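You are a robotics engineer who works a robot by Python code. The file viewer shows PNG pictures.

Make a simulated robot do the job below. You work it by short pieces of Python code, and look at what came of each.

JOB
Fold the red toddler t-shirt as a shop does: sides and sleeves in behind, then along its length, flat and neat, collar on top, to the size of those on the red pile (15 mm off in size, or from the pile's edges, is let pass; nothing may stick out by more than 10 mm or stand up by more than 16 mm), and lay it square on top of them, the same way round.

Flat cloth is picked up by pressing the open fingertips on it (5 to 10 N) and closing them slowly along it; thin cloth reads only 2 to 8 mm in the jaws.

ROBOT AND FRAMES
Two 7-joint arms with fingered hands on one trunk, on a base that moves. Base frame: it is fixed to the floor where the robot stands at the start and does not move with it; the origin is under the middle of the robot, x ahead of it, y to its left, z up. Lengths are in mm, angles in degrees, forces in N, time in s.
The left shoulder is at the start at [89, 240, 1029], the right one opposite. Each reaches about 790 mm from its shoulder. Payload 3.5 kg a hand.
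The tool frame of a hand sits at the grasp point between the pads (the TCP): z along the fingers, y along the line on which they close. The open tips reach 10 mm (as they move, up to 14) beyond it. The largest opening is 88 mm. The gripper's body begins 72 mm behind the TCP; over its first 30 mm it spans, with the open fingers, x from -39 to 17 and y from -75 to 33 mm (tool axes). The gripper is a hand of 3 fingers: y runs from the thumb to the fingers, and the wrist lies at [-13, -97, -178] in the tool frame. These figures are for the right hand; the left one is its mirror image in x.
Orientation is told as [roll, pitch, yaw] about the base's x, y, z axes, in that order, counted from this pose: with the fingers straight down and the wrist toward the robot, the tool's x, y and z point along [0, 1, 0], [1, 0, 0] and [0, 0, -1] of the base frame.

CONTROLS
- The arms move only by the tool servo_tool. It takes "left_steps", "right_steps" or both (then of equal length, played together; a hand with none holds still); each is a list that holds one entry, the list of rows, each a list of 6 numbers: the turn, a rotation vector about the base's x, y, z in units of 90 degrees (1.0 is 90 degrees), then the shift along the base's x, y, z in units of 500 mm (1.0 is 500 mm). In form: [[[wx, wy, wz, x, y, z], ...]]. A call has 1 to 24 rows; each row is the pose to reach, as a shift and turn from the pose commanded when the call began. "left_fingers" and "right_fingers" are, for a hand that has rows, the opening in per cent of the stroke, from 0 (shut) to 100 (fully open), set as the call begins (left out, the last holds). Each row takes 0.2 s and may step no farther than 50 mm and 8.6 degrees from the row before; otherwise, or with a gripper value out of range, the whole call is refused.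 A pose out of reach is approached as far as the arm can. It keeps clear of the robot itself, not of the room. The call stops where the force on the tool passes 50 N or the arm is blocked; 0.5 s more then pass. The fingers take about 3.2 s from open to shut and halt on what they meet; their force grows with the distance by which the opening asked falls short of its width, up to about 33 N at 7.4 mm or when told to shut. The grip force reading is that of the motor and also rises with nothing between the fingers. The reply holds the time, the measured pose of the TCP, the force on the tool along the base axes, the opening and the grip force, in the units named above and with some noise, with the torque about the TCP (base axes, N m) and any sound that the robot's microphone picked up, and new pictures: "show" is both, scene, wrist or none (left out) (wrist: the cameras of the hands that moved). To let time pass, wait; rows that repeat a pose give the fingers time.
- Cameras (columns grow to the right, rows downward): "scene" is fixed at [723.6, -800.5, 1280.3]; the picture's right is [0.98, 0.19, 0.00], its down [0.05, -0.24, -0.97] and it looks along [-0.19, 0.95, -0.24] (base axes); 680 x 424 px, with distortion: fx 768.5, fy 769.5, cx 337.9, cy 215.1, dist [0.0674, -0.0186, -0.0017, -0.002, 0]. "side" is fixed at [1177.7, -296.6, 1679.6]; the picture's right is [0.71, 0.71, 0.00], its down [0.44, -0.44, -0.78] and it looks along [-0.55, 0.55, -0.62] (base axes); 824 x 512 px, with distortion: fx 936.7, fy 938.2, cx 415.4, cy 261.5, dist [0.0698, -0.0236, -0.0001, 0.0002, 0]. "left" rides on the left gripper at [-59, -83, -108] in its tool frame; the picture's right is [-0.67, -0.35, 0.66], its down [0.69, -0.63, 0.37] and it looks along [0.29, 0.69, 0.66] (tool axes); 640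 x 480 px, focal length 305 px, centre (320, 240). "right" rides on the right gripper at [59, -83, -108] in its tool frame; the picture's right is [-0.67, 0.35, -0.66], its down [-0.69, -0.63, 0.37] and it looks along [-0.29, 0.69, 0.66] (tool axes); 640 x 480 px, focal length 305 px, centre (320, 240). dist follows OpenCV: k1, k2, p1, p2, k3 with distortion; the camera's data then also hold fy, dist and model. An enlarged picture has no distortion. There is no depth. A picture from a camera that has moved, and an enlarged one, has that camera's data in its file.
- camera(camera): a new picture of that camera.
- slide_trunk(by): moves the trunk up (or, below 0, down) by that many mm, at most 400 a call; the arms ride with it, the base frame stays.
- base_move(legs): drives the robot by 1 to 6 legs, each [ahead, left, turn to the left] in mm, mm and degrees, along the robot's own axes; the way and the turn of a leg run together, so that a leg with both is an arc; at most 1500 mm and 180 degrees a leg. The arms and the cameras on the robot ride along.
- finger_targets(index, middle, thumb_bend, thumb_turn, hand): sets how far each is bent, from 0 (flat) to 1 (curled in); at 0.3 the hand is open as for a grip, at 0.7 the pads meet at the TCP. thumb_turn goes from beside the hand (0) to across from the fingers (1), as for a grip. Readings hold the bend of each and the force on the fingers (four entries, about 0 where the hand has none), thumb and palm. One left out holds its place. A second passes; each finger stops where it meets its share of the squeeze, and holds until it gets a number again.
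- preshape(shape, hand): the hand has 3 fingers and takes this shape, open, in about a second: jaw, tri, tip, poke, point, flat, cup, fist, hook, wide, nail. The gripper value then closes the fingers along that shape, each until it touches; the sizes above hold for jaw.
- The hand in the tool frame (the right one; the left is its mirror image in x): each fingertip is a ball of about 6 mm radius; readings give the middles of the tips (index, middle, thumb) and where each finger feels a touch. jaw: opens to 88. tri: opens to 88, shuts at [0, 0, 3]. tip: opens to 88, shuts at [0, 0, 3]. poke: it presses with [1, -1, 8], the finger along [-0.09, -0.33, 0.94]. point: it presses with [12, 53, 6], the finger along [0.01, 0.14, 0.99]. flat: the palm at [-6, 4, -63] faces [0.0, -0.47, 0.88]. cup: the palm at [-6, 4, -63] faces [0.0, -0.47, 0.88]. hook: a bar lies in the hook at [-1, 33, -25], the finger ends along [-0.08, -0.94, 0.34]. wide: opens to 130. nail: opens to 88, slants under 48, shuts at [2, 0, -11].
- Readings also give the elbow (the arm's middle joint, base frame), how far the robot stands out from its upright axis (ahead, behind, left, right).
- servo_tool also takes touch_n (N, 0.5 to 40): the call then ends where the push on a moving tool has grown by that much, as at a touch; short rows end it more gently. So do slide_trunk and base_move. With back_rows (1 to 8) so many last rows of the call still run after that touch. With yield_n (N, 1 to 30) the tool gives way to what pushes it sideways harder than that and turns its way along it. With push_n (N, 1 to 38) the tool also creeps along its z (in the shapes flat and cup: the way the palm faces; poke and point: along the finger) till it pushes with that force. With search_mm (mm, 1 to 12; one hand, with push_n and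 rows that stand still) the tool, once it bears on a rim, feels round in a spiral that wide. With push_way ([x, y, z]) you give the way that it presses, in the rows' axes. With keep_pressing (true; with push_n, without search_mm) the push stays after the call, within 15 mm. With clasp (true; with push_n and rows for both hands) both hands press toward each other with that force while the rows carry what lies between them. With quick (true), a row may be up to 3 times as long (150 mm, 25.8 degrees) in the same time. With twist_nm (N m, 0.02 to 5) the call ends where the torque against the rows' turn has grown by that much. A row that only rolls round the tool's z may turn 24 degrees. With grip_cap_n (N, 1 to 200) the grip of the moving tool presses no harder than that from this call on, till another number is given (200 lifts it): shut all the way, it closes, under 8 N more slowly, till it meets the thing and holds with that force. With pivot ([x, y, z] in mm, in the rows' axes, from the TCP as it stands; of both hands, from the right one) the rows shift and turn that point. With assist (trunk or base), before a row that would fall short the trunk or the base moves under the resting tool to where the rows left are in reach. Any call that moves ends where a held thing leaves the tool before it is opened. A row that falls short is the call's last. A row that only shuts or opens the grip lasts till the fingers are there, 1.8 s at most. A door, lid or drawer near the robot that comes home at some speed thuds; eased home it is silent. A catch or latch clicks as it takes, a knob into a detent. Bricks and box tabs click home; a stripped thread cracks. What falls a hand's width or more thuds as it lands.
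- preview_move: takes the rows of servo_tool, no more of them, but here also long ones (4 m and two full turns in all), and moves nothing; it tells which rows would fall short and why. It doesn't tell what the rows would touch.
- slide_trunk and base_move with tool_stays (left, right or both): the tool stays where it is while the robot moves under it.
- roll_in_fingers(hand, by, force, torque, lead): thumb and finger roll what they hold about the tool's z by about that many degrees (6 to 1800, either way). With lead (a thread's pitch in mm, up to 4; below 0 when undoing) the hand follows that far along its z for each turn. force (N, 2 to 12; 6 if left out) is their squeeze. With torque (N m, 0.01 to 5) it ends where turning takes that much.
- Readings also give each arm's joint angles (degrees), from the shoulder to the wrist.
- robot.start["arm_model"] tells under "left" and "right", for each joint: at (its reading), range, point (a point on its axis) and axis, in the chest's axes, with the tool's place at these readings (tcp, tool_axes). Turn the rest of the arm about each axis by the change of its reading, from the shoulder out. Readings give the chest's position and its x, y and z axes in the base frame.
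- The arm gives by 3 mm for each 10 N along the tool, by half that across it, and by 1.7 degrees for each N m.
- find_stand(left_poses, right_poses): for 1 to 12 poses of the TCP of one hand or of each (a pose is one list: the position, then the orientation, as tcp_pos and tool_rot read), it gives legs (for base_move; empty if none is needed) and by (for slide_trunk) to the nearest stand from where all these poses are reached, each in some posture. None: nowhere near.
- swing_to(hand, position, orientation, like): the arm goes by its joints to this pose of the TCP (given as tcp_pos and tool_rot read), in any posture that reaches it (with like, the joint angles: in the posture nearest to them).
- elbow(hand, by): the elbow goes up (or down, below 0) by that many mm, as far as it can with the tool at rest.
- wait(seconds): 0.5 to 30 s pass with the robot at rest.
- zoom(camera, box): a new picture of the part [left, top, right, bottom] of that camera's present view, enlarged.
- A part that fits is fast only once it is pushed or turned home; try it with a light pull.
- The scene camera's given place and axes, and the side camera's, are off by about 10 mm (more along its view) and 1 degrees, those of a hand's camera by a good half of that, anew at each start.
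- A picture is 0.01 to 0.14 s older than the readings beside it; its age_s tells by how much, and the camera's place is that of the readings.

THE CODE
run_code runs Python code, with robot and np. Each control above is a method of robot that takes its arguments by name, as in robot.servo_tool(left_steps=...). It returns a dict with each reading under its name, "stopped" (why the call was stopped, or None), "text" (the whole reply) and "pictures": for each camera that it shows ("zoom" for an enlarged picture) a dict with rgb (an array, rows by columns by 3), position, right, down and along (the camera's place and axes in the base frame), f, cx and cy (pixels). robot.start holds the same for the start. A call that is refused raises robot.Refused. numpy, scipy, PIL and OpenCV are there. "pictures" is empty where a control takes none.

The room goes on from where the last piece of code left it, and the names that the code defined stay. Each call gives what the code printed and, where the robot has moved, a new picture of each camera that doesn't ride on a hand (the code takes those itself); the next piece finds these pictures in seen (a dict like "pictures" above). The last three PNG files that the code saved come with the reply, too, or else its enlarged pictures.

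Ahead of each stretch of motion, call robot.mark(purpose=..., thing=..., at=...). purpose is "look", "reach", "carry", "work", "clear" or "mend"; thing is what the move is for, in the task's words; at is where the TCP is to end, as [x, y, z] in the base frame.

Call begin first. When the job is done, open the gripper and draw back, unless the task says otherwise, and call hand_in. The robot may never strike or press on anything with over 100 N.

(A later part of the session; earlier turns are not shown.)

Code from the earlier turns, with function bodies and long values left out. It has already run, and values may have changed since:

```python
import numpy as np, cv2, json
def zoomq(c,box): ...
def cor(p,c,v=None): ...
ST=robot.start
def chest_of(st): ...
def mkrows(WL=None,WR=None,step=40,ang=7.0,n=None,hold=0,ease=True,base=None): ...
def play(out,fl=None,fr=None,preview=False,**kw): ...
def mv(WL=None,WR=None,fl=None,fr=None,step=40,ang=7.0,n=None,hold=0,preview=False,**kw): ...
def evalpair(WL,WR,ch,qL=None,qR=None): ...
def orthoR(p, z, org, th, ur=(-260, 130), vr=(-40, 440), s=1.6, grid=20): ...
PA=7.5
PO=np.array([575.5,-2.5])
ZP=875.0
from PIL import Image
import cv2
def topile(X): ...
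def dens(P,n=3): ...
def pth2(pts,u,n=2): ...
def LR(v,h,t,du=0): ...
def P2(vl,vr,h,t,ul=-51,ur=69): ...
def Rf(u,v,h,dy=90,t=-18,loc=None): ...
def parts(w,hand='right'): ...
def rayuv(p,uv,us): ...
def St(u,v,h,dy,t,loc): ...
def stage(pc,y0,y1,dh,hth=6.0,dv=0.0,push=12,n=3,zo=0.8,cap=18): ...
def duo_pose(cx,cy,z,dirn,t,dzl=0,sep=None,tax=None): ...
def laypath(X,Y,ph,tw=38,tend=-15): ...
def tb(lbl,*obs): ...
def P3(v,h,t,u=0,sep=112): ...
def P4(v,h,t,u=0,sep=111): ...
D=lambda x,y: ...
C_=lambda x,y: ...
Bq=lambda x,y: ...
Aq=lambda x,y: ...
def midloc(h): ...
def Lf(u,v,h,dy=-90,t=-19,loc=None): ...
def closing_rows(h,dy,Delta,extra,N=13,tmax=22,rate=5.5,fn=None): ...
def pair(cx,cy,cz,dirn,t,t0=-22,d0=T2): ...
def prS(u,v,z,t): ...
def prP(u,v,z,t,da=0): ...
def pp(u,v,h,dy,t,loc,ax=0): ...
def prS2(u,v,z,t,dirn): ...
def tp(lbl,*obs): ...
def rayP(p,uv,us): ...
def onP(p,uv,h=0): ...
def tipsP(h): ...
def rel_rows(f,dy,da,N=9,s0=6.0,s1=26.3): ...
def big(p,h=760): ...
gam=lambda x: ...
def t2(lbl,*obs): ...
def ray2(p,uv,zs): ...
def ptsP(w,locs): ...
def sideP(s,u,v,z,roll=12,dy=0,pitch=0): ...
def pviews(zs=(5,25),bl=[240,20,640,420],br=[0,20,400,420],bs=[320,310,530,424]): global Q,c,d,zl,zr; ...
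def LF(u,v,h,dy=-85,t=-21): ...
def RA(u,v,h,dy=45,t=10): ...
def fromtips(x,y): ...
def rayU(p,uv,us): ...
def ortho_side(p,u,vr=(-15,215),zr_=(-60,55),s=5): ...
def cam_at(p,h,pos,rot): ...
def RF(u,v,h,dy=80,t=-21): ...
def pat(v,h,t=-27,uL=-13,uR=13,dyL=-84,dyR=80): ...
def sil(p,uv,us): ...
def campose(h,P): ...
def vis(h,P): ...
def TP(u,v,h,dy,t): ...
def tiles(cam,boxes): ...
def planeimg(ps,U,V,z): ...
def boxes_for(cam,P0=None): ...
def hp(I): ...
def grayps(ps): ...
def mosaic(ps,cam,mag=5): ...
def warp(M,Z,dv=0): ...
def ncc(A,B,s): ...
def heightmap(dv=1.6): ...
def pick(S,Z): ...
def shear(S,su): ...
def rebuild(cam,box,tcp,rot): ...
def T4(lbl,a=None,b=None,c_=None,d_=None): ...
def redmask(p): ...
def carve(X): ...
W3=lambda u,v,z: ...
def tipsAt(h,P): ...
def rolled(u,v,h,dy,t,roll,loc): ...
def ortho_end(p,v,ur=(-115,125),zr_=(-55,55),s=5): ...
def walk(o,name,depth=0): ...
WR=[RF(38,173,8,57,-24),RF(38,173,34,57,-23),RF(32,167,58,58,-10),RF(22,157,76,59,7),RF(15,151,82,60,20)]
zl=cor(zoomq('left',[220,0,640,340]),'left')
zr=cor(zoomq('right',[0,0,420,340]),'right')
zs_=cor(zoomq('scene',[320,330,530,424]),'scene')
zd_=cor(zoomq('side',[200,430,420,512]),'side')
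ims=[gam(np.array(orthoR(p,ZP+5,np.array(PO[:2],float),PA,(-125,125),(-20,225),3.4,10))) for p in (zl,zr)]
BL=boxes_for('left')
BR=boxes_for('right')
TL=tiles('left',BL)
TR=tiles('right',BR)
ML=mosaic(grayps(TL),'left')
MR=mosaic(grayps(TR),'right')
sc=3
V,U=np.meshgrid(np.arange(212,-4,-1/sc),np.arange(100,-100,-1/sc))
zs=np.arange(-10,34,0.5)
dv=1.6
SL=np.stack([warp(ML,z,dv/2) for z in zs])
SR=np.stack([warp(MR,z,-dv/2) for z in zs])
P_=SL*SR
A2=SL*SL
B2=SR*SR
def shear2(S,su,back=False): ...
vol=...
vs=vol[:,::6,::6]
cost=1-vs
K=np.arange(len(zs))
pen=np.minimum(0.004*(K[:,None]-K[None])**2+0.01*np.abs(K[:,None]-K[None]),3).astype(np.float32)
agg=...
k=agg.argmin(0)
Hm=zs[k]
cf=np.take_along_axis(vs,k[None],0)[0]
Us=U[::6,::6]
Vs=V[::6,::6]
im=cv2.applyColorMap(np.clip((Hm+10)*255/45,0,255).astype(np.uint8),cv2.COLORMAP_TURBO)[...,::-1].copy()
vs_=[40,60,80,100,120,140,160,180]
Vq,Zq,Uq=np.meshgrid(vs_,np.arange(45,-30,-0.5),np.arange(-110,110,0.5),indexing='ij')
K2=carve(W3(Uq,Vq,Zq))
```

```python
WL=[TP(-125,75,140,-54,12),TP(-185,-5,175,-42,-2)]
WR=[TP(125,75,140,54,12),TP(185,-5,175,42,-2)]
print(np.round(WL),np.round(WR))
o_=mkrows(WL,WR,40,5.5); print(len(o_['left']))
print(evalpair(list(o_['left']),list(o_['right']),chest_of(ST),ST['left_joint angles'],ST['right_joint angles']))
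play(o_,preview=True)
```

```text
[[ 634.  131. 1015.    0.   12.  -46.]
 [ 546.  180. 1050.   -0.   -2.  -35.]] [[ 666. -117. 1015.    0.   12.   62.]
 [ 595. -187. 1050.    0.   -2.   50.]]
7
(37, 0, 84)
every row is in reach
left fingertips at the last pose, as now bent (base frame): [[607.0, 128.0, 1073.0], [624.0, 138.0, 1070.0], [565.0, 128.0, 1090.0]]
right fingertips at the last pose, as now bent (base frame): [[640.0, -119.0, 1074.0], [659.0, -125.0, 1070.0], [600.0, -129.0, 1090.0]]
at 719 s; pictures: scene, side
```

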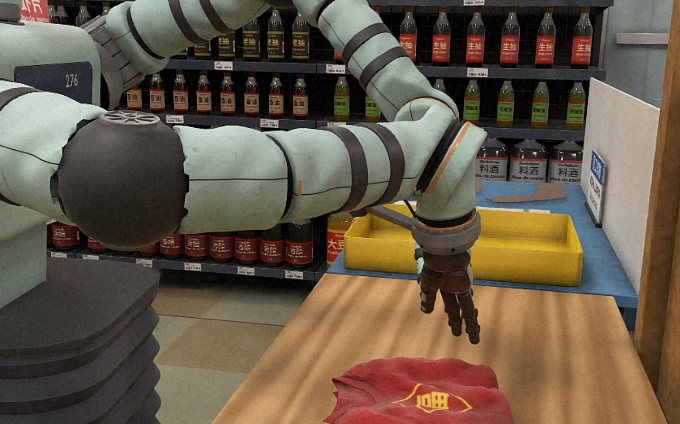

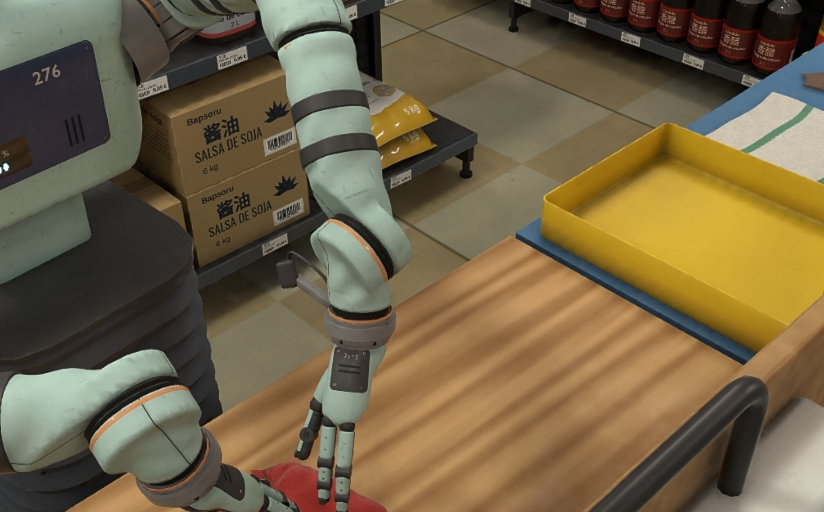

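```python
robot.mark(purpose='clear',thing='red toddler t-shirt',at=[round(x) for x in WR[-1][:3]])
r=play(o_,100,100)
zl=cor(zoomq('left',[160,0,640,360]),'left'); zr=cor(zoomq('right',[0,0,480,360]),'right'); zs_=cor(zoomq('scene',[320,330,530,424]),'scene'); zd_=cor(zoomq('side',[200,430,420,512]),'side')
print('cams',topile(zl['position']),topile(zr['position']))
Image.fromarray(np.hstack([gam(big(zl,650)),gam(big(zr,650))])).save('zh.png')
Image.fromarray(np.hstack([gam(big(zs_,500)),gam(big(zd_,500))])).save('zc.png')
print(ST['left_bend'],ST['right_bend'],ST['left_shape'],ST['right_shape'])
```

```text
t 721.8 stopped: None
left [546.4, 181.4, 1050.4] [0.3, -1.9, -34.4] F [0.9, -0.6, -0.1] w 0.0 g 0.1 ff [0.1, 0.1, 0.0, 0.1, 0.0, 0.0] q [  44.   46.  -24.  132. -160.  111.  172.]
right [595.3, -186.0, 1049.7] [-0.3, -2.0, 49.5] F [0.0, 1.1, 1.1] w 0.0 g 0.1 ff [0.0, 0.0, 0.1, 0.0, 0.0, 0.0] q [ 52.  89. -46. 123. 106. -56.  18.]
  > left joints allow a turn about the tool's z of: [360.0, 0.0]
  > right joints allow a turn about the tool's z of: [90.0, -80.0]
cams [-201.6 -118.1  285.3] [ 198.8 -106.6  280.9]
[0.0, 0.0, 0.7, 0.0] [0.0, 0.0, 0.32, 0.0] flat flat
at 722 s; pictures: scene, side, zh.png, zc.png
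```

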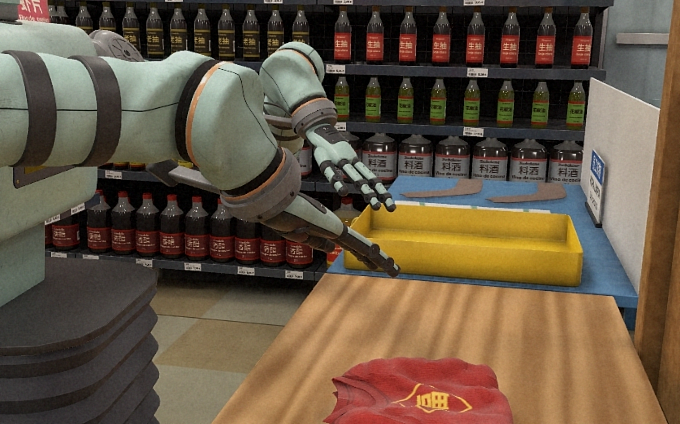

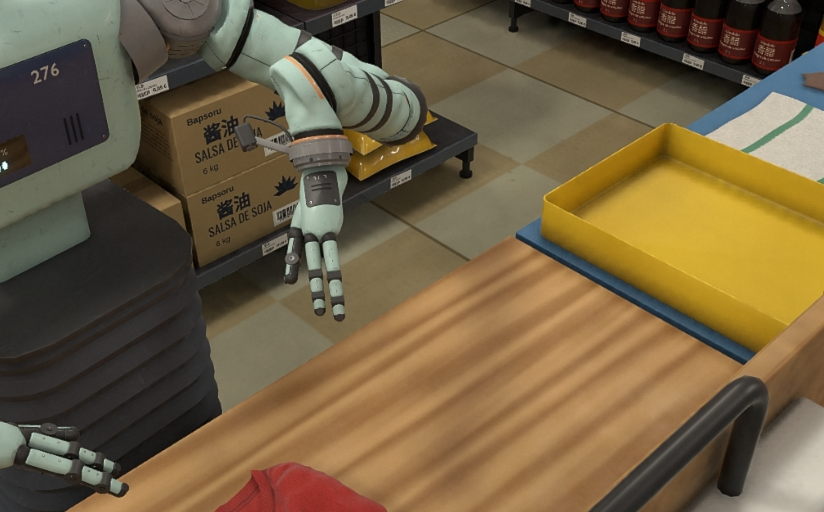

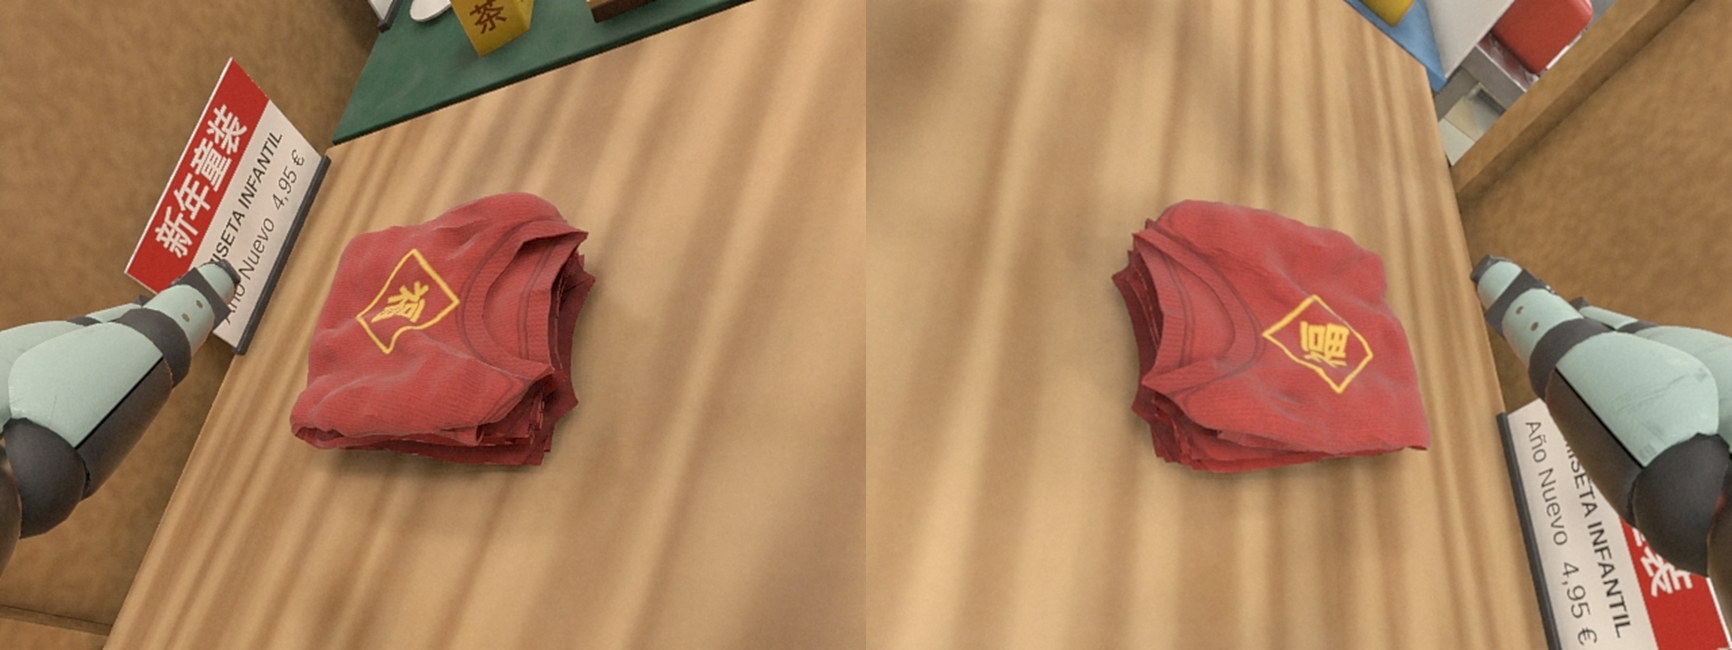

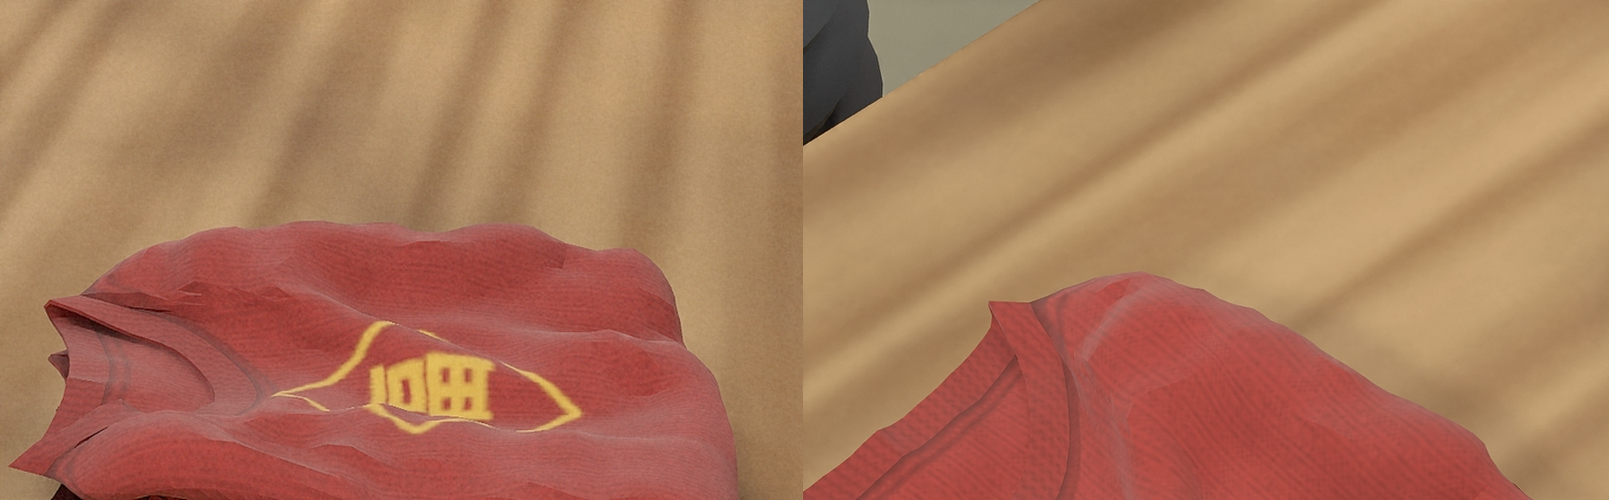

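Request:
hand_in()

```text
Handed in.
```

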